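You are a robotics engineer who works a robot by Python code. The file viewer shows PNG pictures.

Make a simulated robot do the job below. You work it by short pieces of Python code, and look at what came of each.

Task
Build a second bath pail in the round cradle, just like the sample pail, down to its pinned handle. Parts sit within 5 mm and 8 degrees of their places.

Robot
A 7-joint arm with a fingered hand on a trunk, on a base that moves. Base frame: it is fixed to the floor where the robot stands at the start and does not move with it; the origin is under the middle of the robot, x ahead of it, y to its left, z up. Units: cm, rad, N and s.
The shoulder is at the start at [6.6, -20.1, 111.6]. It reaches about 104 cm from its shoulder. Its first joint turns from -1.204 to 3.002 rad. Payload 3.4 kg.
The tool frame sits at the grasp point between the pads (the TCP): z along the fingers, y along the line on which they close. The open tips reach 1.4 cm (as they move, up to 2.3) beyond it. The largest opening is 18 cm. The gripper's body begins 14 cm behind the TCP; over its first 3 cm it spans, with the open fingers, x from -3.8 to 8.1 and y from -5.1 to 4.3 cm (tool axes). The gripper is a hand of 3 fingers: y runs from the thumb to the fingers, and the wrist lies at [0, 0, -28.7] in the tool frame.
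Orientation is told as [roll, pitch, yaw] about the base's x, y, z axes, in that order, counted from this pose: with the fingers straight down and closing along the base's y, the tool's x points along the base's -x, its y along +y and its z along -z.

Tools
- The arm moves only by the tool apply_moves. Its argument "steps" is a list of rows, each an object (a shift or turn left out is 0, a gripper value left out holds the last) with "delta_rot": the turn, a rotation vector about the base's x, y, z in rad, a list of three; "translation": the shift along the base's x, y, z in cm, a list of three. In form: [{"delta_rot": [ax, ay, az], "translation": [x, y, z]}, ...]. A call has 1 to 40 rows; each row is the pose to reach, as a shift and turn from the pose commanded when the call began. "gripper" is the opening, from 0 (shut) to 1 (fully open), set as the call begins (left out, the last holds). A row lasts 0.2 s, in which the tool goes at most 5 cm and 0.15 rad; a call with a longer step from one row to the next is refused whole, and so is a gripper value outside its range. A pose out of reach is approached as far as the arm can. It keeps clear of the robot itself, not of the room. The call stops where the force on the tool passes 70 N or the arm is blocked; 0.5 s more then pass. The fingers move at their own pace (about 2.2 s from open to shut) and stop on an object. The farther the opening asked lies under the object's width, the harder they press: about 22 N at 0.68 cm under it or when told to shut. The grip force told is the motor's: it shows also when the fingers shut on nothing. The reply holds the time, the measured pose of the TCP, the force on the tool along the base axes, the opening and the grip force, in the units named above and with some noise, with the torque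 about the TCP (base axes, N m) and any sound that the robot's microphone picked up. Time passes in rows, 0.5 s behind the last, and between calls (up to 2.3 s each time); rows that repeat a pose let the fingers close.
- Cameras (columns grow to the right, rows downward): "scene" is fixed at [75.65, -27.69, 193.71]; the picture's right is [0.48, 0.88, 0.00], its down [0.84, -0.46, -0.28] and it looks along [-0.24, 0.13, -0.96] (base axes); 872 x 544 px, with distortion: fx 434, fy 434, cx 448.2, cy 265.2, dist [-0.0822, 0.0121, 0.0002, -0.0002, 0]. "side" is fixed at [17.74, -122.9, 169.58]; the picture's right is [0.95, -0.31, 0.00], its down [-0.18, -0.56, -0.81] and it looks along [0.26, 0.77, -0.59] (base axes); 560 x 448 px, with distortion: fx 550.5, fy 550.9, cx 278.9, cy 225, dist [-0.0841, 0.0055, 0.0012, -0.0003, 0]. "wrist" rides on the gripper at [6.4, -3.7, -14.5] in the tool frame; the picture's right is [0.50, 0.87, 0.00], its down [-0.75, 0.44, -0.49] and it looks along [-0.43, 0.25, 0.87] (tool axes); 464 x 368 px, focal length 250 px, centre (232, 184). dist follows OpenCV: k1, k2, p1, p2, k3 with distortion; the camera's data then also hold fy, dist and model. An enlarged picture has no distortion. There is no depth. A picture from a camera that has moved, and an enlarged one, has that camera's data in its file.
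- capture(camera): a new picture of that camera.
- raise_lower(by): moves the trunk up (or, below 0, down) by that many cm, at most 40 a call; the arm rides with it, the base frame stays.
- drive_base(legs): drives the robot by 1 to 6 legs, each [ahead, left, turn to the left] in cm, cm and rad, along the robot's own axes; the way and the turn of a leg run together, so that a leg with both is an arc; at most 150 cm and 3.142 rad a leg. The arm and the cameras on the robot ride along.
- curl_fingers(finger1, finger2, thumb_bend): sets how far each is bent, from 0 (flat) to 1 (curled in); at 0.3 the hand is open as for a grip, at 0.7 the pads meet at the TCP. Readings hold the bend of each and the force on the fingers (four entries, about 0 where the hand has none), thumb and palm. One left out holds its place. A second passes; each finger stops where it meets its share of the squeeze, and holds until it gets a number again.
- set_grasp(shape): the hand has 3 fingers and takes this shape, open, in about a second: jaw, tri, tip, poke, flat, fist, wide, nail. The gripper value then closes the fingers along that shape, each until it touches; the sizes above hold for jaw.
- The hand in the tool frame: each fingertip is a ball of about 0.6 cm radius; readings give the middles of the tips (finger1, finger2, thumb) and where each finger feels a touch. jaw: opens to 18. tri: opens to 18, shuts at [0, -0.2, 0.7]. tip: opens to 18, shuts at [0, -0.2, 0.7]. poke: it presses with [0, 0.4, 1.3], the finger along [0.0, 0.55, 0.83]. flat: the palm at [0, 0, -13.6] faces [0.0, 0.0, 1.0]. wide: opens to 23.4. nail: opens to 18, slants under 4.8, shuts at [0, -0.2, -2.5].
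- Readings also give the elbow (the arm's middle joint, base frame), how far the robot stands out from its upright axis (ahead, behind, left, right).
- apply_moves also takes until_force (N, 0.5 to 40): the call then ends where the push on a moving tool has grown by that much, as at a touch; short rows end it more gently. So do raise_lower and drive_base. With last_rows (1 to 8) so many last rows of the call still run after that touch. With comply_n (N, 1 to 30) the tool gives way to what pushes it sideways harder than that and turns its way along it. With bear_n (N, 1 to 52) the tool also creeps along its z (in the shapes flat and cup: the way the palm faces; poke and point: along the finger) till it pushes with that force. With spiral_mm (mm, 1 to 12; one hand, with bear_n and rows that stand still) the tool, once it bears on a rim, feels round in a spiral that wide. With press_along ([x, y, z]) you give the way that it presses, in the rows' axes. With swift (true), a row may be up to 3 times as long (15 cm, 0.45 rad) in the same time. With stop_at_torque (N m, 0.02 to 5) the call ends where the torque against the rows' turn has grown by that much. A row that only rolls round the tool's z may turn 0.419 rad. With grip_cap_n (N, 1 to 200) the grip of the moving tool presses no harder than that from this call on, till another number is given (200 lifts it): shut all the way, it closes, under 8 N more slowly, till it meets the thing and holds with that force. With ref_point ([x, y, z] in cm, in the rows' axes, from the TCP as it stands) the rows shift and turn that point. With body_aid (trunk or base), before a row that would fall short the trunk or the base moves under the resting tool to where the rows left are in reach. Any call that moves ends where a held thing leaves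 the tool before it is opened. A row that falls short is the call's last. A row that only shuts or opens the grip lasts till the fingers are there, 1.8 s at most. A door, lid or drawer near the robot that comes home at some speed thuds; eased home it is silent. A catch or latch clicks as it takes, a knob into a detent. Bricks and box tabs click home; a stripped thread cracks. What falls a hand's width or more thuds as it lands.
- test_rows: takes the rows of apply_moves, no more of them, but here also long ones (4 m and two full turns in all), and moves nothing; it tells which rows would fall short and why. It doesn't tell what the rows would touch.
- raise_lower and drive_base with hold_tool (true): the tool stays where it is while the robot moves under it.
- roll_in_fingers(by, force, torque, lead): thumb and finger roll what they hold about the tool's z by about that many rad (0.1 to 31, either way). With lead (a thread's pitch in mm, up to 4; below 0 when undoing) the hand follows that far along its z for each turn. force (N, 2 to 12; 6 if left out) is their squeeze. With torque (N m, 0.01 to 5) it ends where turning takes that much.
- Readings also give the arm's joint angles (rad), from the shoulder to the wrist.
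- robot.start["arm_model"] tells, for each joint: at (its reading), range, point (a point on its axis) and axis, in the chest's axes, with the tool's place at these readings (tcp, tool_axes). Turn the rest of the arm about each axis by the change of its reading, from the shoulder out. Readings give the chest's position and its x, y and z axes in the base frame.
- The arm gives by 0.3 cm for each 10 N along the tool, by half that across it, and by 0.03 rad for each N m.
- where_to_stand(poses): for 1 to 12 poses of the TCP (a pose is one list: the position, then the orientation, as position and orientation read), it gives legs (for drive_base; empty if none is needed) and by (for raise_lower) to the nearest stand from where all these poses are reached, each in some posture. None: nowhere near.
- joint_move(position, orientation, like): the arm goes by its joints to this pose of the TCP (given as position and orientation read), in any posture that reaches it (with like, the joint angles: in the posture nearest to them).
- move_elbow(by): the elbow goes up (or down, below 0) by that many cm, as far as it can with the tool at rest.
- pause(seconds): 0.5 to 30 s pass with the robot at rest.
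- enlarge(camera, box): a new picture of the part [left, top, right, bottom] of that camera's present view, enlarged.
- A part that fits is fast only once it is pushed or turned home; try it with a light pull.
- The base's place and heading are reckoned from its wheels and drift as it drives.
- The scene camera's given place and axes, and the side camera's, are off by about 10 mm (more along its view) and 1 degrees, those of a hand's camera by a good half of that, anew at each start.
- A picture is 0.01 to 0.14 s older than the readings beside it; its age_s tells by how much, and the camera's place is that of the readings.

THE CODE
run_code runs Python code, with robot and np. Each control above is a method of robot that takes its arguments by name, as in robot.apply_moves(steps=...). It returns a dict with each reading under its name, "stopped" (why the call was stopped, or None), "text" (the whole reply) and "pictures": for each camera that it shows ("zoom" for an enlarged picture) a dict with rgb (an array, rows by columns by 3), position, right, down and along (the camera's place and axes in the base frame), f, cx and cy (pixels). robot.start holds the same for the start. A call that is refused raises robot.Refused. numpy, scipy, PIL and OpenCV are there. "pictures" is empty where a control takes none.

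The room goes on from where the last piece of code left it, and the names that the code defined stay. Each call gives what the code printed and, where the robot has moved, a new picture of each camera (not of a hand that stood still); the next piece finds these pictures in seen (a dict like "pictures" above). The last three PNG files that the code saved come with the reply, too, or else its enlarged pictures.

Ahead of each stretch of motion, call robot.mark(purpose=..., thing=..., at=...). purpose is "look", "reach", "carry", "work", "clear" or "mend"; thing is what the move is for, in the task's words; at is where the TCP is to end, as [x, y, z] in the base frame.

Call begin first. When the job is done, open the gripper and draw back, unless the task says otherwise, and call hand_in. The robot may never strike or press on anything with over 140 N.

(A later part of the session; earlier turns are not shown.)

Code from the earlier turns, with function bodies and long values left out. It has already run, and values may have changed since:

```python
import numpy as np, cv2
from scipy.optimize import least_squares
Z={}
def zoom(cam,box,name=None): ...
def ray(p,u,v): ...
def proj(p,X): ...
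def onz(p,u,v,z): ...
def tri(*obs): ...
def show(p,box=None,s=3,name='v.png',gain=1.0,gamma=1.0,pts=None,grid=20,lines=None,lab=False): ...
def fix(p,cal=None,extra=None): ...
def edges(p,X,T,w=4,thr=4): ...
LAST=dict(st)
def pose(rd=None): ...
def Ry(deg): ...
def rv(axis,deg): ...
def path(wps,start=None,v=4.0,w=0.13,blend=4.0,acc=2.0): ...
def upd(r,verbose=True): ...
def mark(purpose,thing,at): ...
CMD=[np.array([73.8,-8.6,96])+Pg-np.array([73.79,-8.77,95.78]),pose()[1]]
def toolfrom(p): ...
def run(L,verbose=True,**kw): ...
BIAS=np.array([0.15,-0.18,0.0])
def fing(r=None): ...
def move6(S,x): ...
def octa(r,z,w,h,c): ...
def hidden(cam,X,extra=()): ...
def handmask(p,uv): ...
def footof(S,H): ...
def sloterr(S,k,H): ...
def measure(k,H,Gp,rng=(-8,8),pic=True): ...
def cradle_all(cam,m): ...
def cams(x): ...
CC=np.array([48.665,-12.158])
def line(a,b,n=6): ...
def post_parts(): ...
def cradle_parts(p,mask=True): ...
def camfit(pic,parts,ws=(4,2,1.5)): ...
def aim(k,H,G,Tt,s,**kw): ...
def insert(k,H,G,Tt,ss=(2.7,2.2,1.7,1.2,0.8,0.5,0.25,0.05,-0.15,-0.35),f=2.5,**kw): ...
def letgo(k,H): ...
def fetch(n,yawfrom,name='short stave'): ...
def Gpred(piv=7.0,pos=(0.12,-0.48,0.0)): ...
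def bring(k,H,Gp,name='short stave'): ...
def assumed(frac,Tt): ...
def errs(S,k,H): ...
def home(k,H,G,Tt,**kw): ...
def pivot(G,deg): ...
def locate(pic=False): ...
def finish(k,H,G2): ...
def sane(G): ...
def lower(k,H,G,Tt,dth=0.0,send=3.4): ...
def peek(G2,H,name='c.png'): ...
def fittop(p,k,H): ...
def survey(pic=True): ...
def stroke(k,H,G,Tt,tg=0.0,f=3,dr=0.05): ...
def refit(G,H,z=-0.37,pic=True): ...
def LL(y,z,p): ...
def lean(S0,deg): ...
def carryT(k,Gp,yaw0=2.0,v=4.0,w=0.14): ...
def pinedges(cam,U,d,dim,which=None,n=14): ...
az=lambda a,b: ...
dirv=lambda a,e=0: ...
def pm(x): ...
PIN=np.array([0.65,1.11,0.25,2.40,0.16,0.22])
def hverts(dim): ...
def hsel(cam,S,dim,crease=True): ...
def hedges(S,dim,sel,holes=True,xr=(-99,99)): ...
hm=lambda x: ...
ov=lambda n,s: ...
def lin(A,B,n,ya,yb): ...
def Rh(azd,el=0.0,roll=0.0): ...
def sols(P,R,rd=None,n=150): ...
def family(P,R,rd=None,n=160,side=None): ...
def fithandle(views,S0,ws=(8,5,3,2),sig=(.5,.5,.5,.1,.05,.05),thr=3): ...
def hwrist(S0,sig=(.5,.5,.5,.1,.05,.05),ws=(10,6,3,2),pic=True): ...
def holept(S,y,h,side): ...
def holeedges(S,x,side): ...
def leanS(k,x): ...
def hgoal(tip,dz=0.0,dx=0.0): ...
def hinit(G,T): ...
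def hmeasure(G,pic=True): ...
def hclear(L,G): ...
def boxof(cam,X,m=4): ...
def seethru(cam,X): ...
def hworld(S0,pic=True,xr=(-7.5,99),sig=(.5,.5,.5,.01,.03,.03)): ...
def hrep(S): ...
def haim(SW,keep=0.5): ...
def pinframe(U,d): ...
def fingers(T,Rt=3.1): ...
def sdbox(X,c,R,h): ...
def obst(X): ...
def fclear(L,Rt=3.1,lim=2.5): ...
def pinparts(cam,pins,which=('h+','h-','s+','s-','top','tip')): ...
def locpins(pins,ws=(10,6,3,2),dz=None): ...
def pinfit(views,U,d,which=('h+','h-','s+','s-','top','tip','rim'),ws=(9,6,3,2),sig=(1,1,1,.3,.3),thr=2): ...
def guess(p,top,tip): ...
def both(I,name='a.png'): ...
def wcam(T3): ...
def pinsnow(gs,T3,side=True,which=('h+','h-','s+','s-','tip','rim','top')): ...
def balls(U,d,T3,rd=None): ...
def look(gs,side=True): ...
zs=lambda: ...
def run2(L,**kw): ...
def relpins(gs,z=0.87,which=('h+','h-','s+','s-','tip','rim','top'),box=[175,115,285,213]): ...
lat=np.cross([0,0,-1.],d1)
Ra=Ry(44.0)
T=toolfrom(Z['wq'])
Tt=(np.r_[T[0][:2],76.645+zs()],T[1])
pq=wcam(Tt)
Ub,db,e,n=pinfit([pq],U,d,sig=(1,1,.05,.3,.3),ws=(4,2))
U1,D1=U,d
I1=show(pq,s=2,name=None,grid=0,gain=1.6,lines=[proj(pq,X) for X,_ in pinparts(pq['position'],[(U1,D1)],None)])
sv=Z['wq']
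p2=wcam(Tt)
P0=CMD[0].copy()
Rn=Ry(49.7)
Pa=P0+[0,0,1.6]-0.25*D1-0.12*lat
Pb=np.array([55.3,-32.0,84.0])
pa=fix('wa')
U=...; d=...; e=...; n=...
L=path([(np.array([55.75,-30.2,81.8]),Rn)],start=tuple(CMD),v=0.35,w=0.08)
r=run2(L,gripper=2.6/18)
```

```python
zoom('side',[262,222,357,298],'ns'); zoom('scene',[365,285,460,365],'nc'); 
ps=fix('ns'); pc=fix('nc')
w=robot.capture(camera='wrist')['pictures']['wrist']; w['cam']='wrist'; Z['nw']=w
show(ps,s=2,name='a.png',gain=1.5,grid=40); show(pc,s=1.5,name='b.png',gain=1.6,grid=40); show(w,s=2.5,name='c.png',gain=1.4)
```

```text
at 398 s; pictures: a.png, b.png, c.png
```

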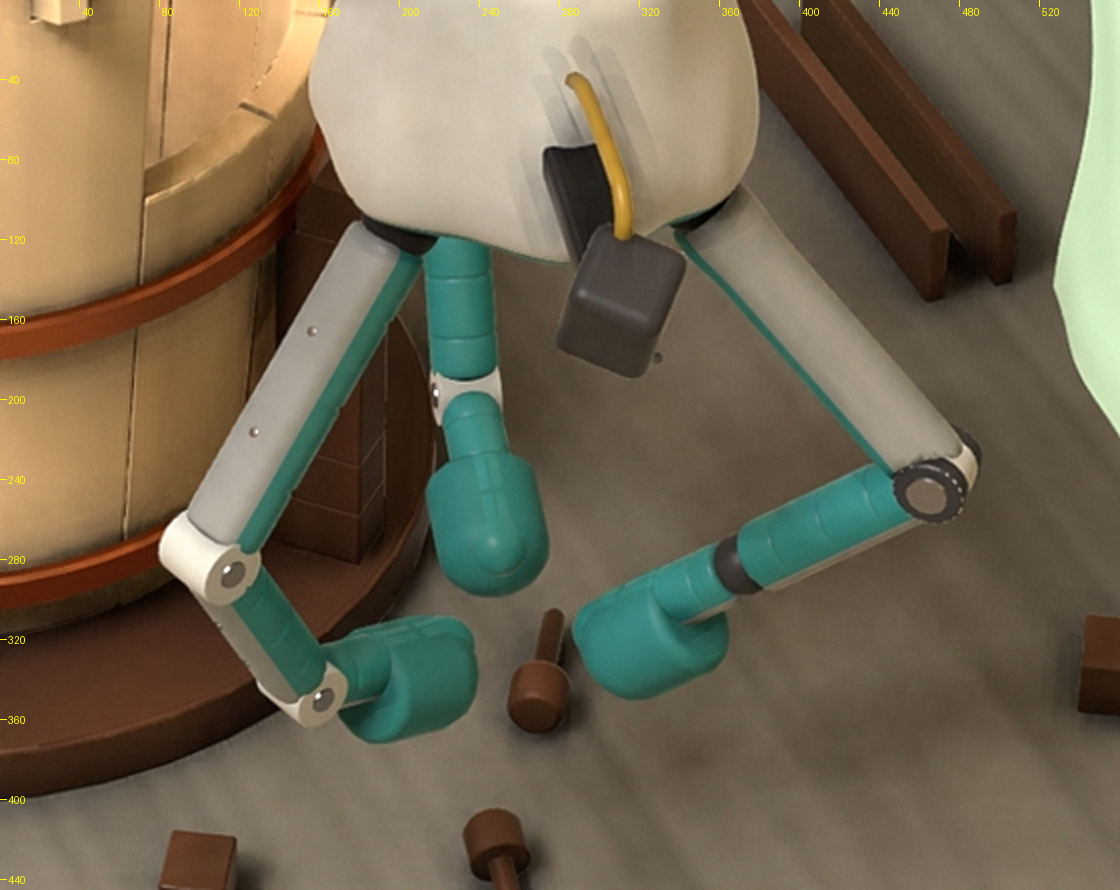

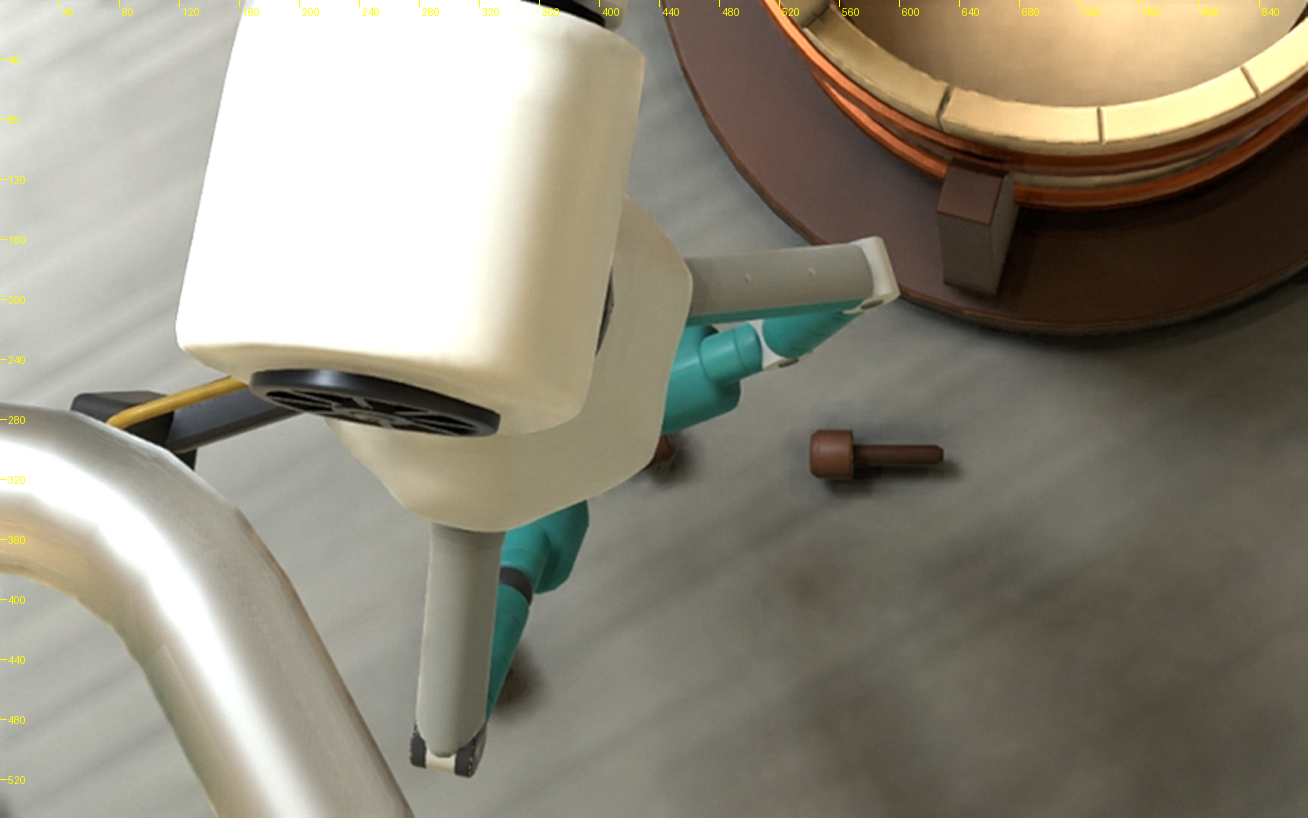

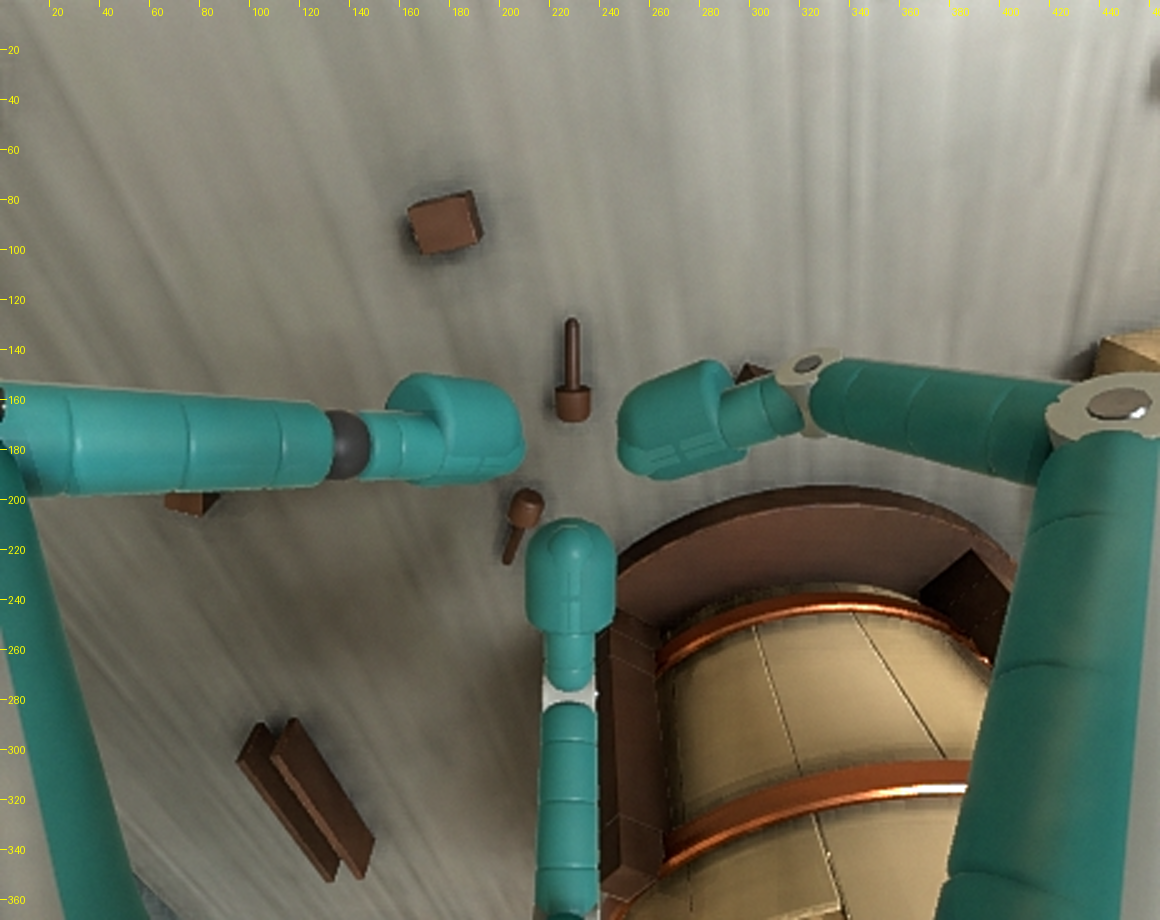

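```python
Tn=toolfrom(Z['nw']); print(Tn[0],pose()[0]+BIAS)
def inplane(p,u,v,t,T=Tn):
    e=T[1]@np.array([np.cos(np.radians(t)),np.sin(np.radians(t)),0]); n=np.cross(T[1][:,2],e); o,d=ray(p,u,v); X=o+d*((T[0]-o)@n)/(d@n); return np.array([(X-T[0])@e,(X-T[0])@T[1][:,2]]).round(2)
for nm,p,u,v,t in [('f1 pip',ps,105,280,30),('f1 dip',ps,151.5,345,30),('f1 pad low',ps,190,371,30),('f1 base',ps,197,115,30),('th pip',ps,470,237.5,-90),('th dip',ps,367.5,282.5,-90),('th pad low',ps,318,349,-90),('f2 pip',pc,585,180,150),('f2 dip',pc,517,229,150)]:
    print(nm,inplane(p,u,v,t))
pw=fix('nw')
print('f1 dip w',inplane(pw,324,158,30),'f1 pip w',inplane(pw,446,185,30),'th dip w',inplane(pw,140,178,-90))
print('block1',tri((ps,103,430),(pw,303,155)))
for u,v in [(163.5,83),(188,77),(192,95),(169,101)]: print(onz(pw,u,v,77.6))
for u,v in [(87,415),(118,417),(112,440),(80,438)]: print(onz(ps,u,v,77.6),onz(ps,u,v,78.5))
```

```text
[ 55.775 -30.082  81.975] [ 55.77 -30.04  81.91]
f1 pip [ 7.98 -7.99]
f1 dip [ 5.63 -3.36]
f1 pad low [ 3.59 -0.83]
f1 base [  3.5  -13.81]
th pip [ 8.49 -8.51]
th dip [ 4.51 -4.99]
th pad low [ 2.61 -0.85]
f2 pip [ 8.22 -8.46]
f2 dip [ 5.35 -3.16]
f1 dip w [ 5.48 -3.51] f1 pip w [ 7.78 -8.26] th dip w [ 4.57 -4.91]
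block1 (array([ 49.761, -28.611,  77.85 ]), [0.19, 0.19])
[ 59.586 -35.974  77.6  ]
[ 57.742 -36.067  77.6  ]
[ 57.762 -34.826  77.6  ]
[ 59.558 -34.696  77.6  ]
[ 49.414 -27.05   77.6  ] [ 49.107 -27.984  78.5  ]
[ 50.608 -27.589  77.6  ] [ 50.289 -28.518  78.5  ]
[ 49.914 -28.84   77.6  ] [ 49.602 -29.757  78.5  ]
[ 48.69  -28.293  77.6  ] [ 48.39  -29.215  78.5  ]
at 398 s; pictures: none, as the robot has not moved
```

```python
def nailpts(T,Rt=1.95):
    out=[]
    for t in (30,150,-90):
        e=np.array([np.cos(np.radians(t)),np.sin(np.radians(t)),0]); s=Rt-1.95
        K=[(Rt,-2.5,0.55),(Rt+0.7,-2.55,1.0),(Rt+1.6,-2.75,1.0),(Rt+2.3,-3.0,0.6),(5.5+s,-3.35,0.8),(8.1+0.5*s,-8.2,0.95),(3.5,-13.8,0.9)] if t!=-90 else [(Rt,-2.5,0.55),(Rt+0.7,-2.8,1.0),(Rt+1.4,-3.5,1.0),(4.55+s,-4.95,0.65),(8.5+0.7*s,-8.5,1.0),(3.5,-13.8,0.9)]
        for a,b in zip(K[:-1],K[1:]):
            for f in np.linspace(0,1,5)[:-1]: r_,z_,w_=np.array(a)+f*(np.array(b)-a); out.append(np.r_[T[0]+T[1]@(r_*e+[0,0,z_]),w_])
    out.append(np.r_[T[0]+T[1]@[6.6,-3.8,-15.5],2.0]); out+=[np.r_[T[0]+T[1]@[0,0,-z],4.8] for z in (17,21)]
    return np.array(out)
def nclear(L,Rt=1.95,lim=2.5):
    m={}
    for i,T in enumerate(L):
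        F=nailpts(T,Rt)
        for k,d in obst(F[:,:3]).items():
            d=d-F[:,3]; j=d.argmin()
            if d[j]<m.get(k,(99,))[0]: m[k]=(round(float(d[j]),2),i,int(j))
    print({k:v for k,v in m.items() if v[0]<lim})
U1=np.array([55.88,-29.31,76.645]); D1=dirv(np.radians(-99.8),0)
Rn=rv([1,0,0],-0.3)@Ry(48.2); Pg=U1-0.37*D1; Pg[2]=75.9; Pg[1]-=0.14
L=path([(np.r_[Pg[:2],79.0],Rn),(Pg,Rn)],start=tuple(CMD),v=1.5,w=0.08,blend=3,acc=1)
print(len(L),Pg); nclear(L+[(Pg-[0,0,1.5],Rn)])
r=run2(L+[L[-1]]); fing()
zoom('wrist',[175,130,285,228],'wq'); zoom('side',[268,262,343,322],'ns')
```

```text
6 [ 55.943 -29.085  75.9  ]
{'plate': (2.05, 6, 41), 'pail': (2.49, 2, 44), 'post': (0.81, 3, 44)}
t 399.5 P [ 55.7  -28.82  75.92] O [-0.06 -0.11 48.47] F [0.2, -0.5, -0.6] M [-0.03, -0.02, -0.03] w 2.61 ff 0.1 stop None
   err [-0.093  0.085  0.02 ] [ 0.35 -0.12  0.27]
   tips [[1.74, 0.94, -2.52], [-1.71, 1.05, -2.42], [-0.06, -1.9, -2.49]] ff [0.0, 0.1, 0.0, 0.1, 0.0, 0.0] touch None bend [0.7, 0.7, 0.48] meanF None
at 399 s; pictures: scene, wrist, side, 576_zoom.png, 577_zoom.png
```

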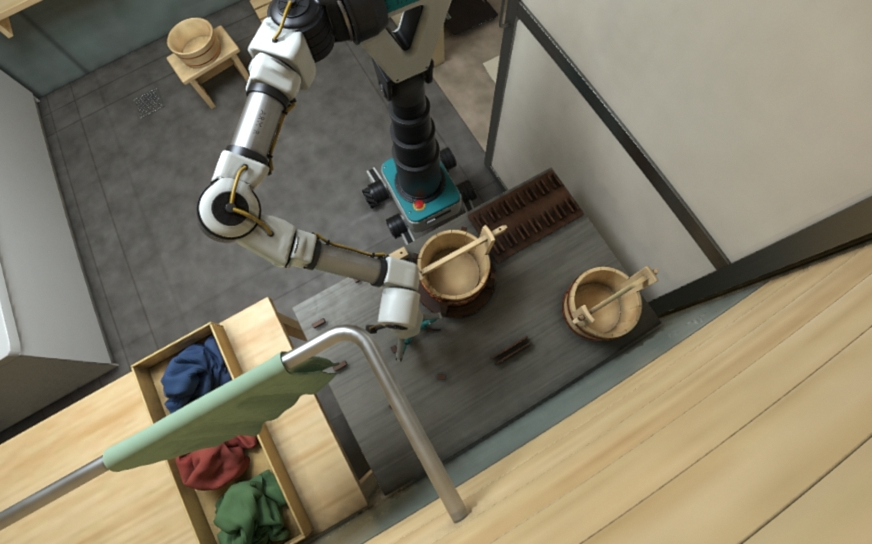

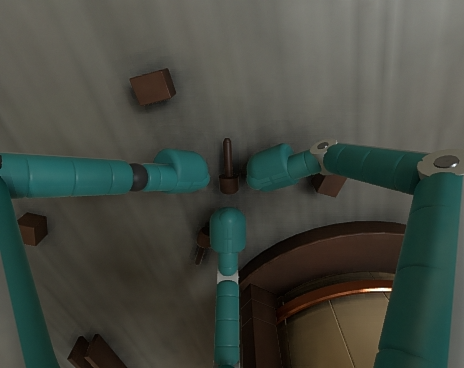

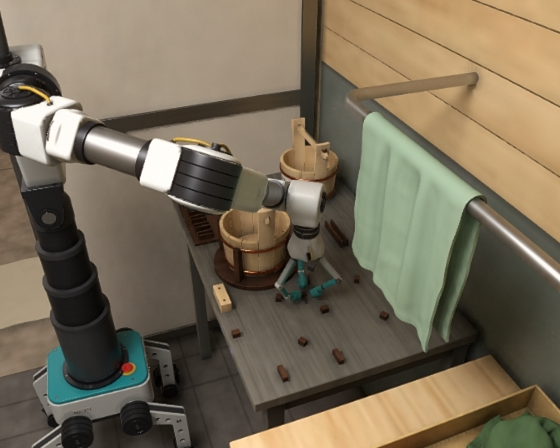

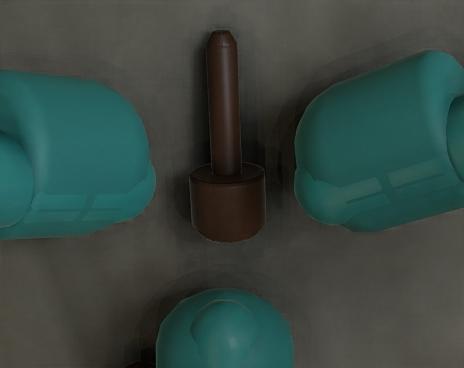

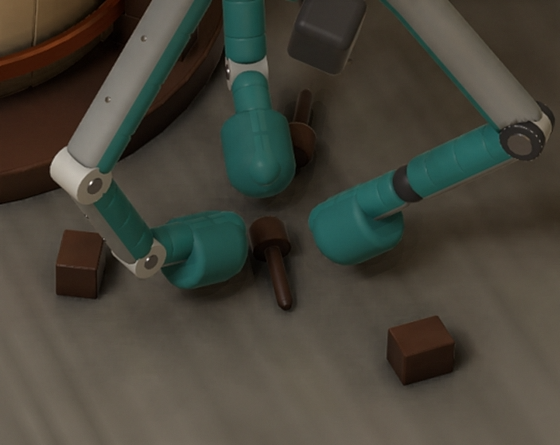

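```python
Tq=toolfrom(Z['wq']); pq=fix('wq')
def intoolpin(U,d,T):
    dt=T[1].T@d; print('   U tool',(T[1].T@(U-T[0])).round(2),'dir',dt.round(3),'angle %.1f'%np.degrees(np.arctan2(dt[1],dt[0])))
for sig in [(1,1,.02,.3,.1),(1,1,.5,.3,.3)]:
    U,d,e,n=pinfit([pq],U1,D1,sig=sig,ws=(14,7,4,2)); print(U,d,e,n,np.degrees(np.arctan2(d[1],d[0]))); intoolpin(U,d,Tq)
    if sig[2]<.1: U1n,D1n=U,d
print(Tq[0],CMD[0])
tp=[Tq[0]+Tq[1]@np.array(t) for t in LAST['fingertips']]
th=np.linspace(0,2*np.pi,30)
def circ(p,C,r):
    v=C-p['position']; v/=np.linalg.norm(v); a=np.cross(v,[0.3,0.1,1.]); a/=np.linalg.norm(a); b=np.cross(v,a); return proj(p,C+r*(np.outer(np.cos(th),a)+np.outer(np.sin(th),b)))
ps=fix('ns')
both([show(p,s=2,name=None,grid=0,gain=1.6,lines=[proj(p,X) for X,_ in pinparts(p['position'],[(U1n,D1n)],None)]+[circ(p,C,0.6) for C in tp]) for p in (pq,ps)])
```

```text
[ 55.954 -29.328  76.641] [-0.156 -0.981 -0.113] 0.3856572097363198 85 -99.03072432906502
   U tool [ 0.26 -0.16 -0.72] dir [ 0.837 -0.535  0.114] angle -32.6
[ 55.962 -29.29   76.577] [-0.156 -0.979 -0.128] 0.4429683330163782 87 -99.02871714773286
   U tool [ 0.23 -0.14 -0.66] dir [ 0.836 -0.534  0.129] angle -32.6
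[ 56.01  -29.026  75.922] [ 55.943 -29.085  75.9  ]
at 399 s; pictures: none, as the robot has not moved
```

View a.png

```text
The path a.png is not an absolute path, it should start with `/`. Maybe you meant /a.png?
```

```python
import os; print(os.getcwd())
both([show(p,s=2,name=None,grid=0,gain=1.6,lines=[proj(p,X) for X,_ in pinparts(p['position'],[(U1n,D1n)],None)]+[circ(p,C,0.6) for C in tp]) for p in (pq,ps)],'b.png')
```

```text
/workdir/runs/start0
at 399 s; pictures: none, as the robot has not moved
```

View /workdir/runs/start0/b.png

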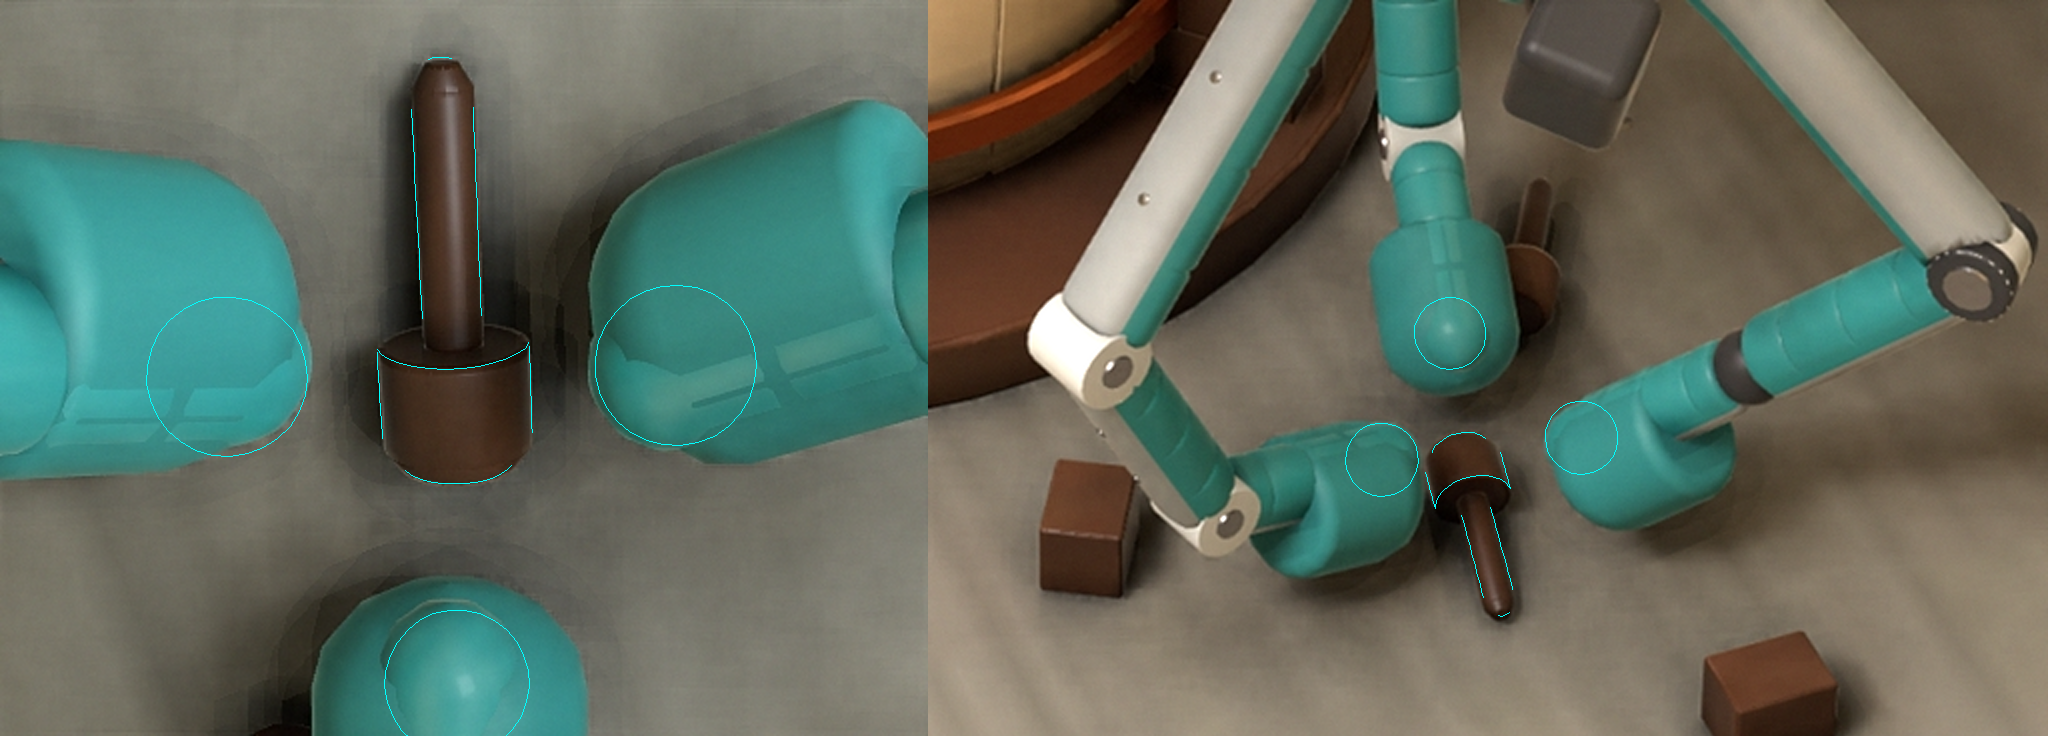

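```python
P0=CMD[0].copy()
L=[(P0-[0,0,z],Rn) for z in (0.25,0.5,0.65,0.8,0.9,1.0,1.1,1.2,1.3,1.4,1.5,1.6,1.7,1.8,1.9,2.0)]
mark('reach','pin',L[9][0])
r=run(L,until_force=2.5); fing()
zoom('wrist',[175,140,285,228],'wq'); zoom('side',[268,266,343,326],'ns')
```

```text
t 403.5 P [ 55.72 -28.84  74.26] O [-0.11 -0.11 48.47] F [0.2, 0.1, 0.9] M [0.01, 0.0, 0.01] w 2.61 ff 0.0 stop stopped in row 16: the force on the tool changed by as much as was asked; the commanded pose now lies on the row's line, as far along as the tool got
   err [-0.073  0.065  0.   ] [ 0.31 -0.16  0.27]
   tips [[1.74, 0.94, -2.52], [-1.71, 1.05, -2.42], [-0.06, -1.9, -2.49]] ff [0.0, 0.1, 0.0, 0.1, 1.0, 0.0] touch [None, None, [0.0, -1.88, -1.77]] bend [0.7, 0.7, 0.48] meanF None
at 404 s; pictures: scene, wrist, side, 580_zoom.png, 581_zoom.png
```

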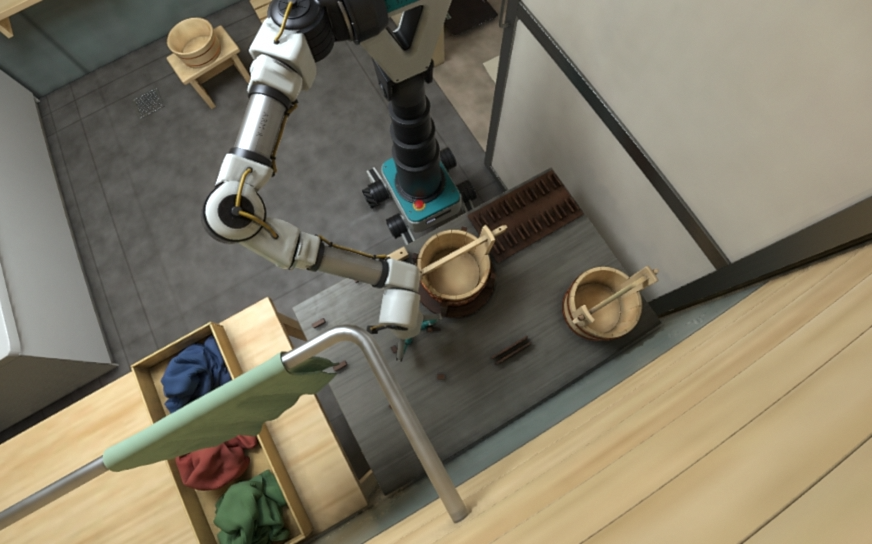

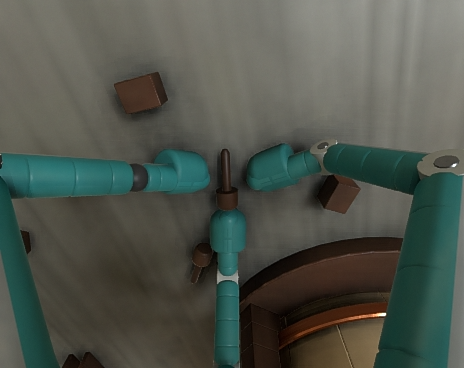

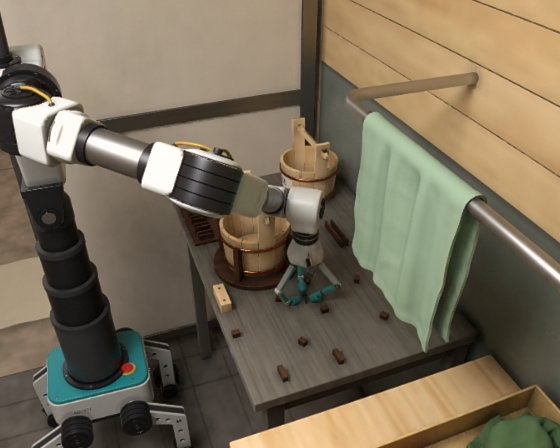

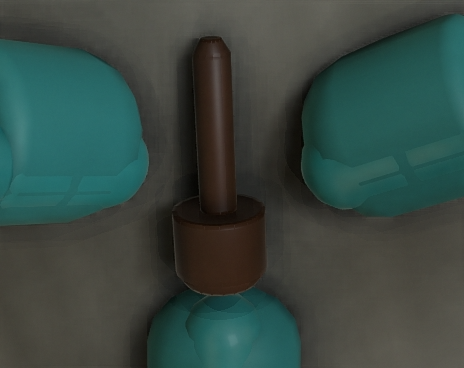

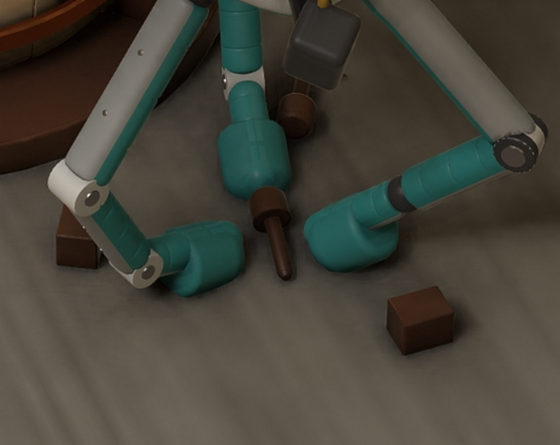

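```python
def pinintool(g,name='wq',zt=None,sig=(1,1,.5,.3,.3),ws=(14,7,4,2),which=('h+','h-','s+','s-','top','tip','rim'),img='a.png'):
    "fits the pin in the wrist zoom; g: guess (U,d) in the tool frame"
    T=toolfrom(Z[name]); p=fix(name)
    U,d,e,n=pinfit([p],T[0]+T[1]@g[0],T[1]@g[1],which=which,sig=sig,ws=ws); Ut=T[1].T@(U-T[0]); dt=T[1].T@d
    print('fit %.2f/%d'%(e,n),'U tool',Ut.round(2),'dir',dt.round(3),'angle %.1f tilt %.1f'%(np.degrees(np.arctan2(dt[1],dt[0])),np.degrees(np.arcsin(dt[2]))),'point',(Ut+2.4*dt).round(2))
    if img: show(p,s=2,name=img,grid=0,gain=1.7,lines=[proj(p,X) for X,_ in pinparts(p['position'],[(U,d)],None)]+[circ(p,T[0]+T[1]@np.array(t),0.6) for t in LAST['fingertips']])
    return Ut,dt
g=pinintool((np.array([0.1,-0.1,-2.415]),np.array([.84,-.535,.1])),sig=(1,1,.02,.3,.1))
g2=pinintool(g,ws=(4,2),img=None)
```

```text
fit 0.27/76 U tool [ 0.24 -0.25 -2.41] dir [ 0.848 -0.53   0.006] angle -32.0 tilt 0.4 point [ 2.27 -1.52 -2.39]
fit 0.24/75 U tool [ 0.24 -0.25 -2.38] dir [ 0.849 -0.529 -0.013] angle -31.9 tilt -0.7 point [ 2.28 -1.52 -2.42]
at 404 s; pictures: a.png
```

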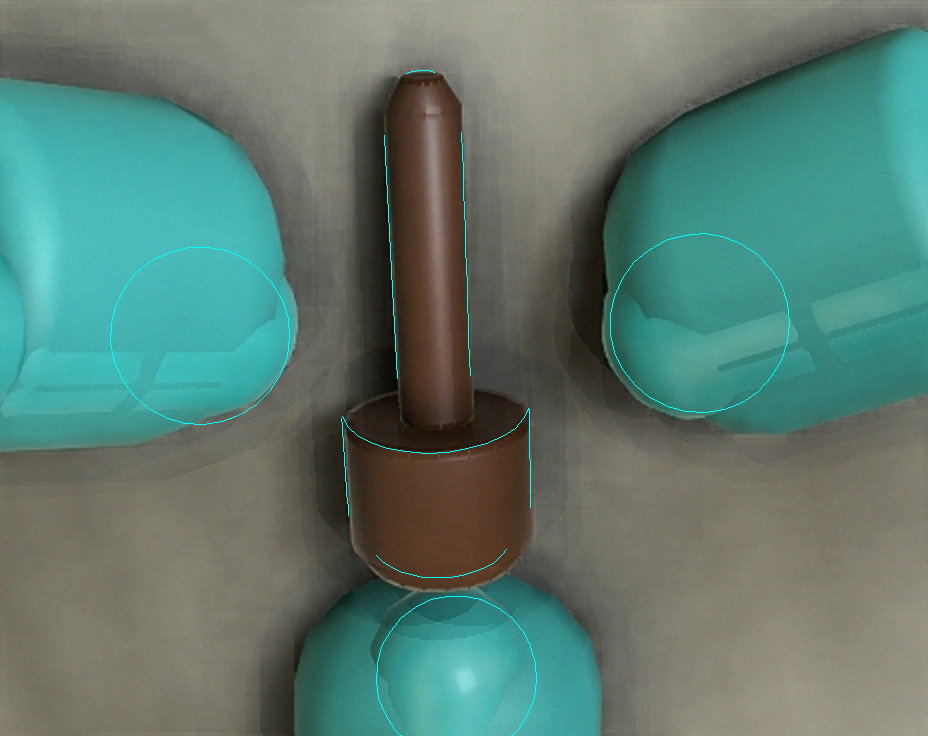

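```python
r=run([tuple(CMD)]*5,gripper=0.0,grip_cap_n=5,bear_n=3); fing()
zoom('wrist',[175,140,285,228],'wq'); g=pinintool(g)
```

```text
t 406.3 P [ 55.72 -28.83  74.15] O [-0.23 -0.06 48.47] F [-0.2, 0.1, 4.2] M [-0.04, -0.01, -0.01] w 1.08 ff 5.6 stop None
   err [0. 0. 0.] [0. 0. 0.]
   tips [[0.97, 0.56, -2.65], [-1.12, 0.7, -2.46], [-0.03, -1.02, -2.58]] ff [3.4, 4.6, 0.1, 0.0, 10.4, 0.0] touch [[0.62, 0.18, -2.59], [-0.8, 0.38, -2.49], [-0.05, -0.79, -2.33]] bend [0.73, 0.72, 0.48] meanF [-0.15, -0.27, 3.41]
fit 0.66/35 U tool [ 0.26 -0.21 -2.44] dir [ 0.814 -0.577 -0.065] angle -35.4 tilt -3.7 point [ 2.22 -1.59 -2.59]
at 406 s; pictures: scene, wrist, side, a.png
```

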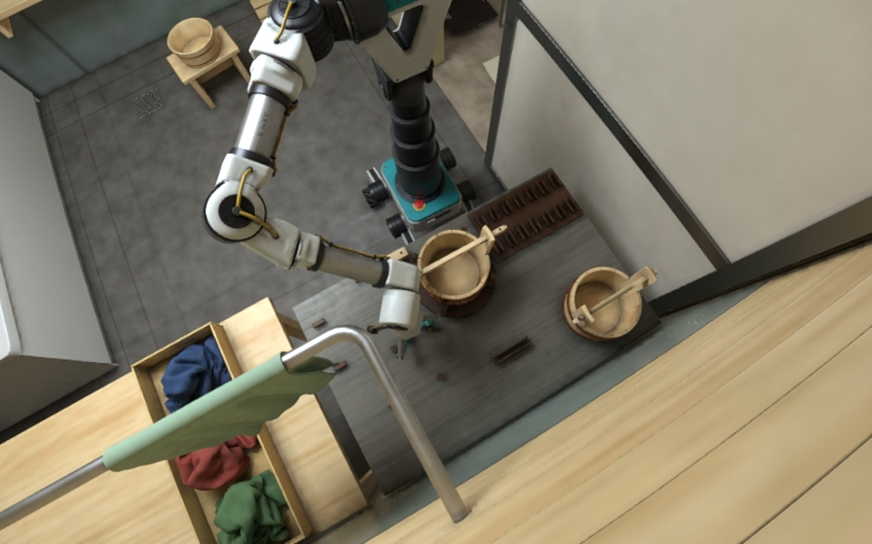

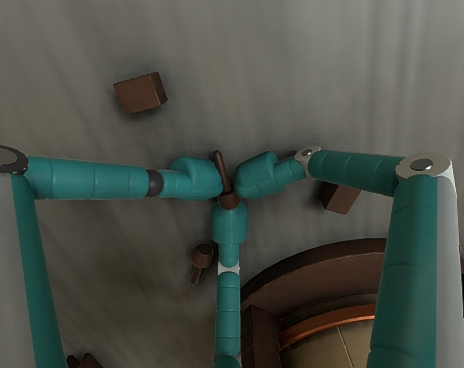

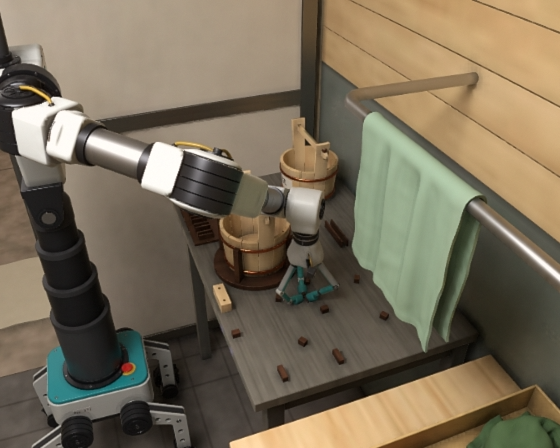

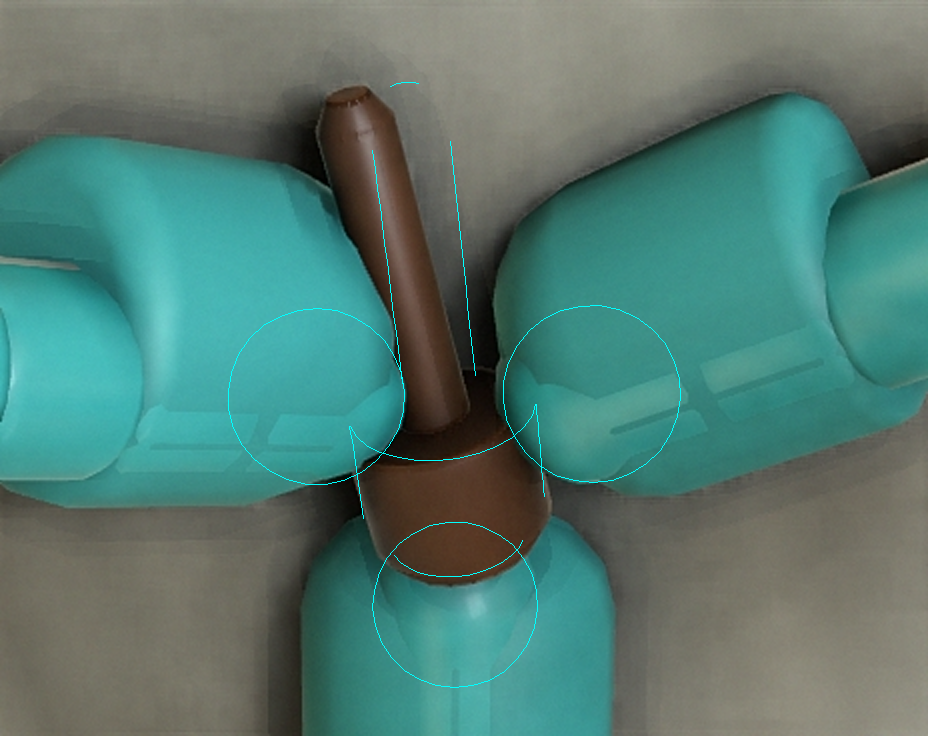

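```python
P0=CMD[0].copy(); R0=CMD[1]
L=[(P0+[0,0,z],R0) for z in (0.4,1.1,1.9,2.7,3.5,4.2,4.6)]
mark('carry','pin',[48.25,0.4,101])
r=run(L); fing()
zoom('wrist',[175,135,285,222],'wq'); zoom('side',[272,250,338,303],'ns')
g=pinintool((np.array([0.2,-0.25,-2.55]),np.array([.72,-.66,-.22])))
```

```text
t 408.3 P [ 55.71 -28.91  78.71] O [-0.11 -0.06 48.47] F [-0.8, 0.0, 0.9] M [0.0, -0.01, -0.02] w 1.08 ff 5.1 stop None
   err [-0.01 -0.08 -0.04] [0.08 0.09 0.  ]
   tips [[0.81, 0.61, -2.53], [-1.06, 0.63, -2.52], [-0.08, -1.14, -2.53]] ff [2.6, 5.2, 0.0, 0.0, 5.4, 0.1] touch [[0.56, 0.24, -2.54], [-0.68, 0.29, -2.47], [-0.12, -0.84, -2.55]] bend [0.73, 0.73, 0.48] meanF None
fit 0.19/28 U tool [ 0.29 -0.38 -2.37] dir [ 0.743 -0.636 -0.21 ] angle -40.6 tilt -12.1 point [ 2.08 -1.91 -2.88]
at 408 s; pictures: scene, wrist, side, a.png
```

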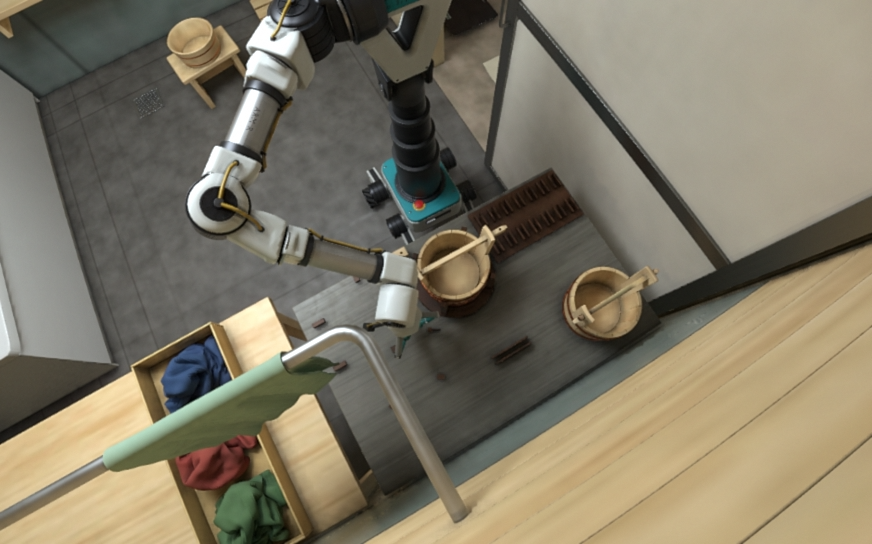

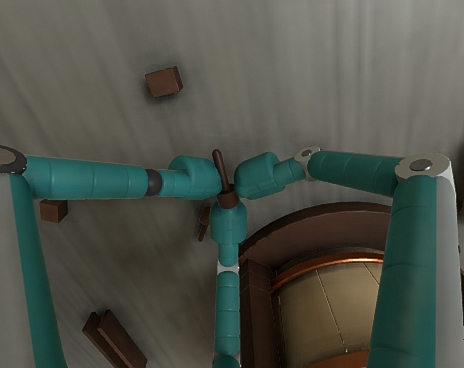

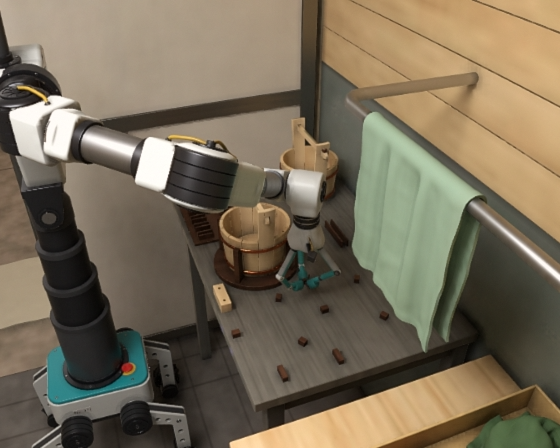

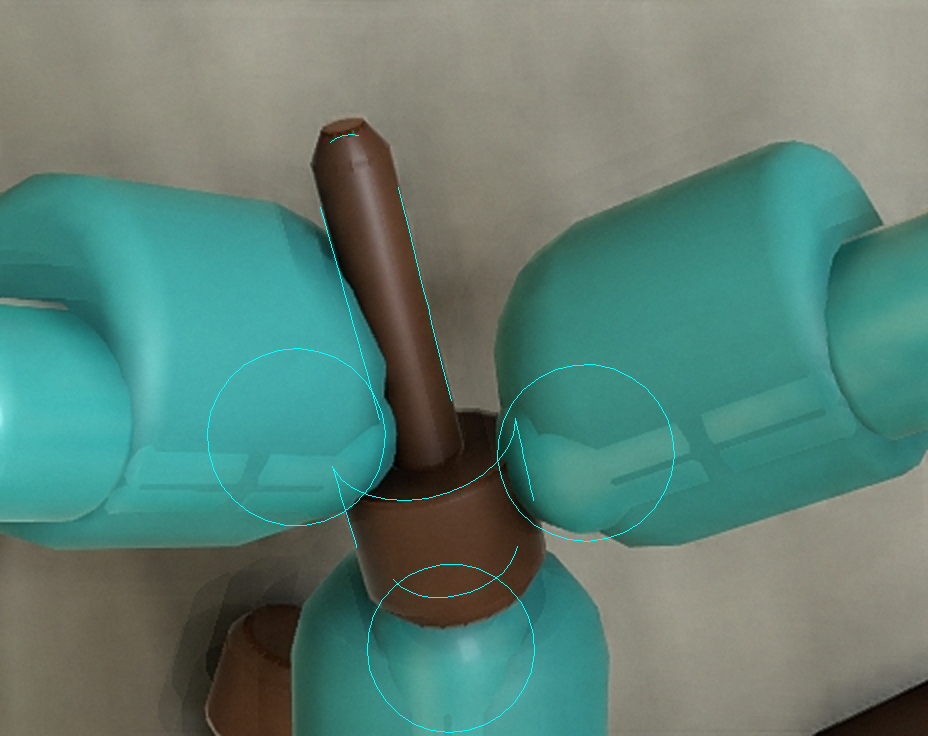

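```python
def pinfit2(views,U,d,whichs,ws=(9,6,3,2),sig=(1,1,1,.3,.3),thr=2,dim=None,masks=None):
    dim=dim or PIN
    e1=np.cross([0.01,0.02,1.] if abs(d[2])<.8 else [1.,0,0],d); e1/=np.linalg.norm(e1); e2=np.cross(d,e1); x=np.zeros(5); mk=lambda x:(U+x[:3],(d+x[3]*e1+x[4]*e2)/np.linalg.norm(d+x[3]*e1+x[4]*e2))
    for w in ws:
        E=[]
        for i,(p,which) in enumerate(zip(views,whichs)):
            ee=[]
            for X,T in pinedges(p['position'],*mk(x),dim,which):
                q,nn,ok=edges(p,X,T,w,thr)
                # one side of the edge has to be brown
                im=p['rgb'].astype(float); br=np.zeros(len(q),bool)
                for s in (-3,3):
                    uv=np.clip(np.round(q+s*nn).astype(int),0,[im.shape[1]-1,im.shape[0]-1]); c=im[uv[:,1],uv[:,0]]; br|=(c[:,0]>1.2*c[:,1])
                ok=ok&br
                if masks and masks[i] is not None: ok=ok&masks[i](q)
                ee.append((q,nn,ok))
            E.append(ee)
        def res(x): return np.concatenate([((proj(p,X)-q)*nn).sum(1)[ok] for p,ee,which in zip(views,E,whichs) for (X,T),(q,nn,ok) in zip(pinedges(p['position'],*mk(x),dim,which),ee)])
        def full(x): e=res(x); return np.r_[np.sign(e)*0.7*np.sqrt(np.log1p((e/.7)**2)),x/np.array(sig)]
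        S=least_squares(full,x,x_scale=[.1]*3+[.03]*2); x=S.x
    e=res(x); return (*mk(x),np.median(abs(e)),len(e))
def ptsfit(p,T,pix,g):
    "pose from hand-picked pixels: middle of the point's end face, shaft root on the near side, lowest rim of the top"
    pass
Tq=toolfrom(Z['wq']); pq=fix('wq'); ps=fix('ns')
ALL=('h+','h-','s+','s-','top','tip','rim')
for U0,d0 in [((0.1,-0.2,-2.5),(.70,-.64,-.3)),((0.05,-0.15,-2.6),(.72,-.64,-.2)),((0.1,-0.2,-2.7),(.72,-.64,-.1))]:
    d0=np.array(d0)/np.linalg.norm(d0)
    U,d,e,n=pinfit2([pq],Tq[0]+Tq[1]@U0,Tq[1]@d0,[('h+','h-','s+','s-','top','rim')],ws=(14,9,6,3,2)); print(e,n); intoolpin(U,d,Tq)
both([show(p,s=s,name=None,grid=20,gain=1.7,lines=[proj(p,X) for X,_ in pinparts(p['position'],[(U,d)],None)]) for p,s in ((pq,2),(ps,1.7))])
print(PIN)
```

```text
0.26848101995319074 44
   U tool [ 0.29 -0.34 -2.57] dir [ 0.738 -0.675  0.02 ] angle -42.4
0.2553787217828135 43
   U tool [ 0.29 -0.34 -2.57] dir [ 0.738 -0.675  0.023] angle -42.4
0.19227343189301657 32
   U tool [ 0.6  -0.54 -3.03] dir [ 0.703 -0.677  0.217] angle -43.9
[0.65 1.11 0.25 2.4  0.16 0.22]
at 408 s; pictures: a.png
```

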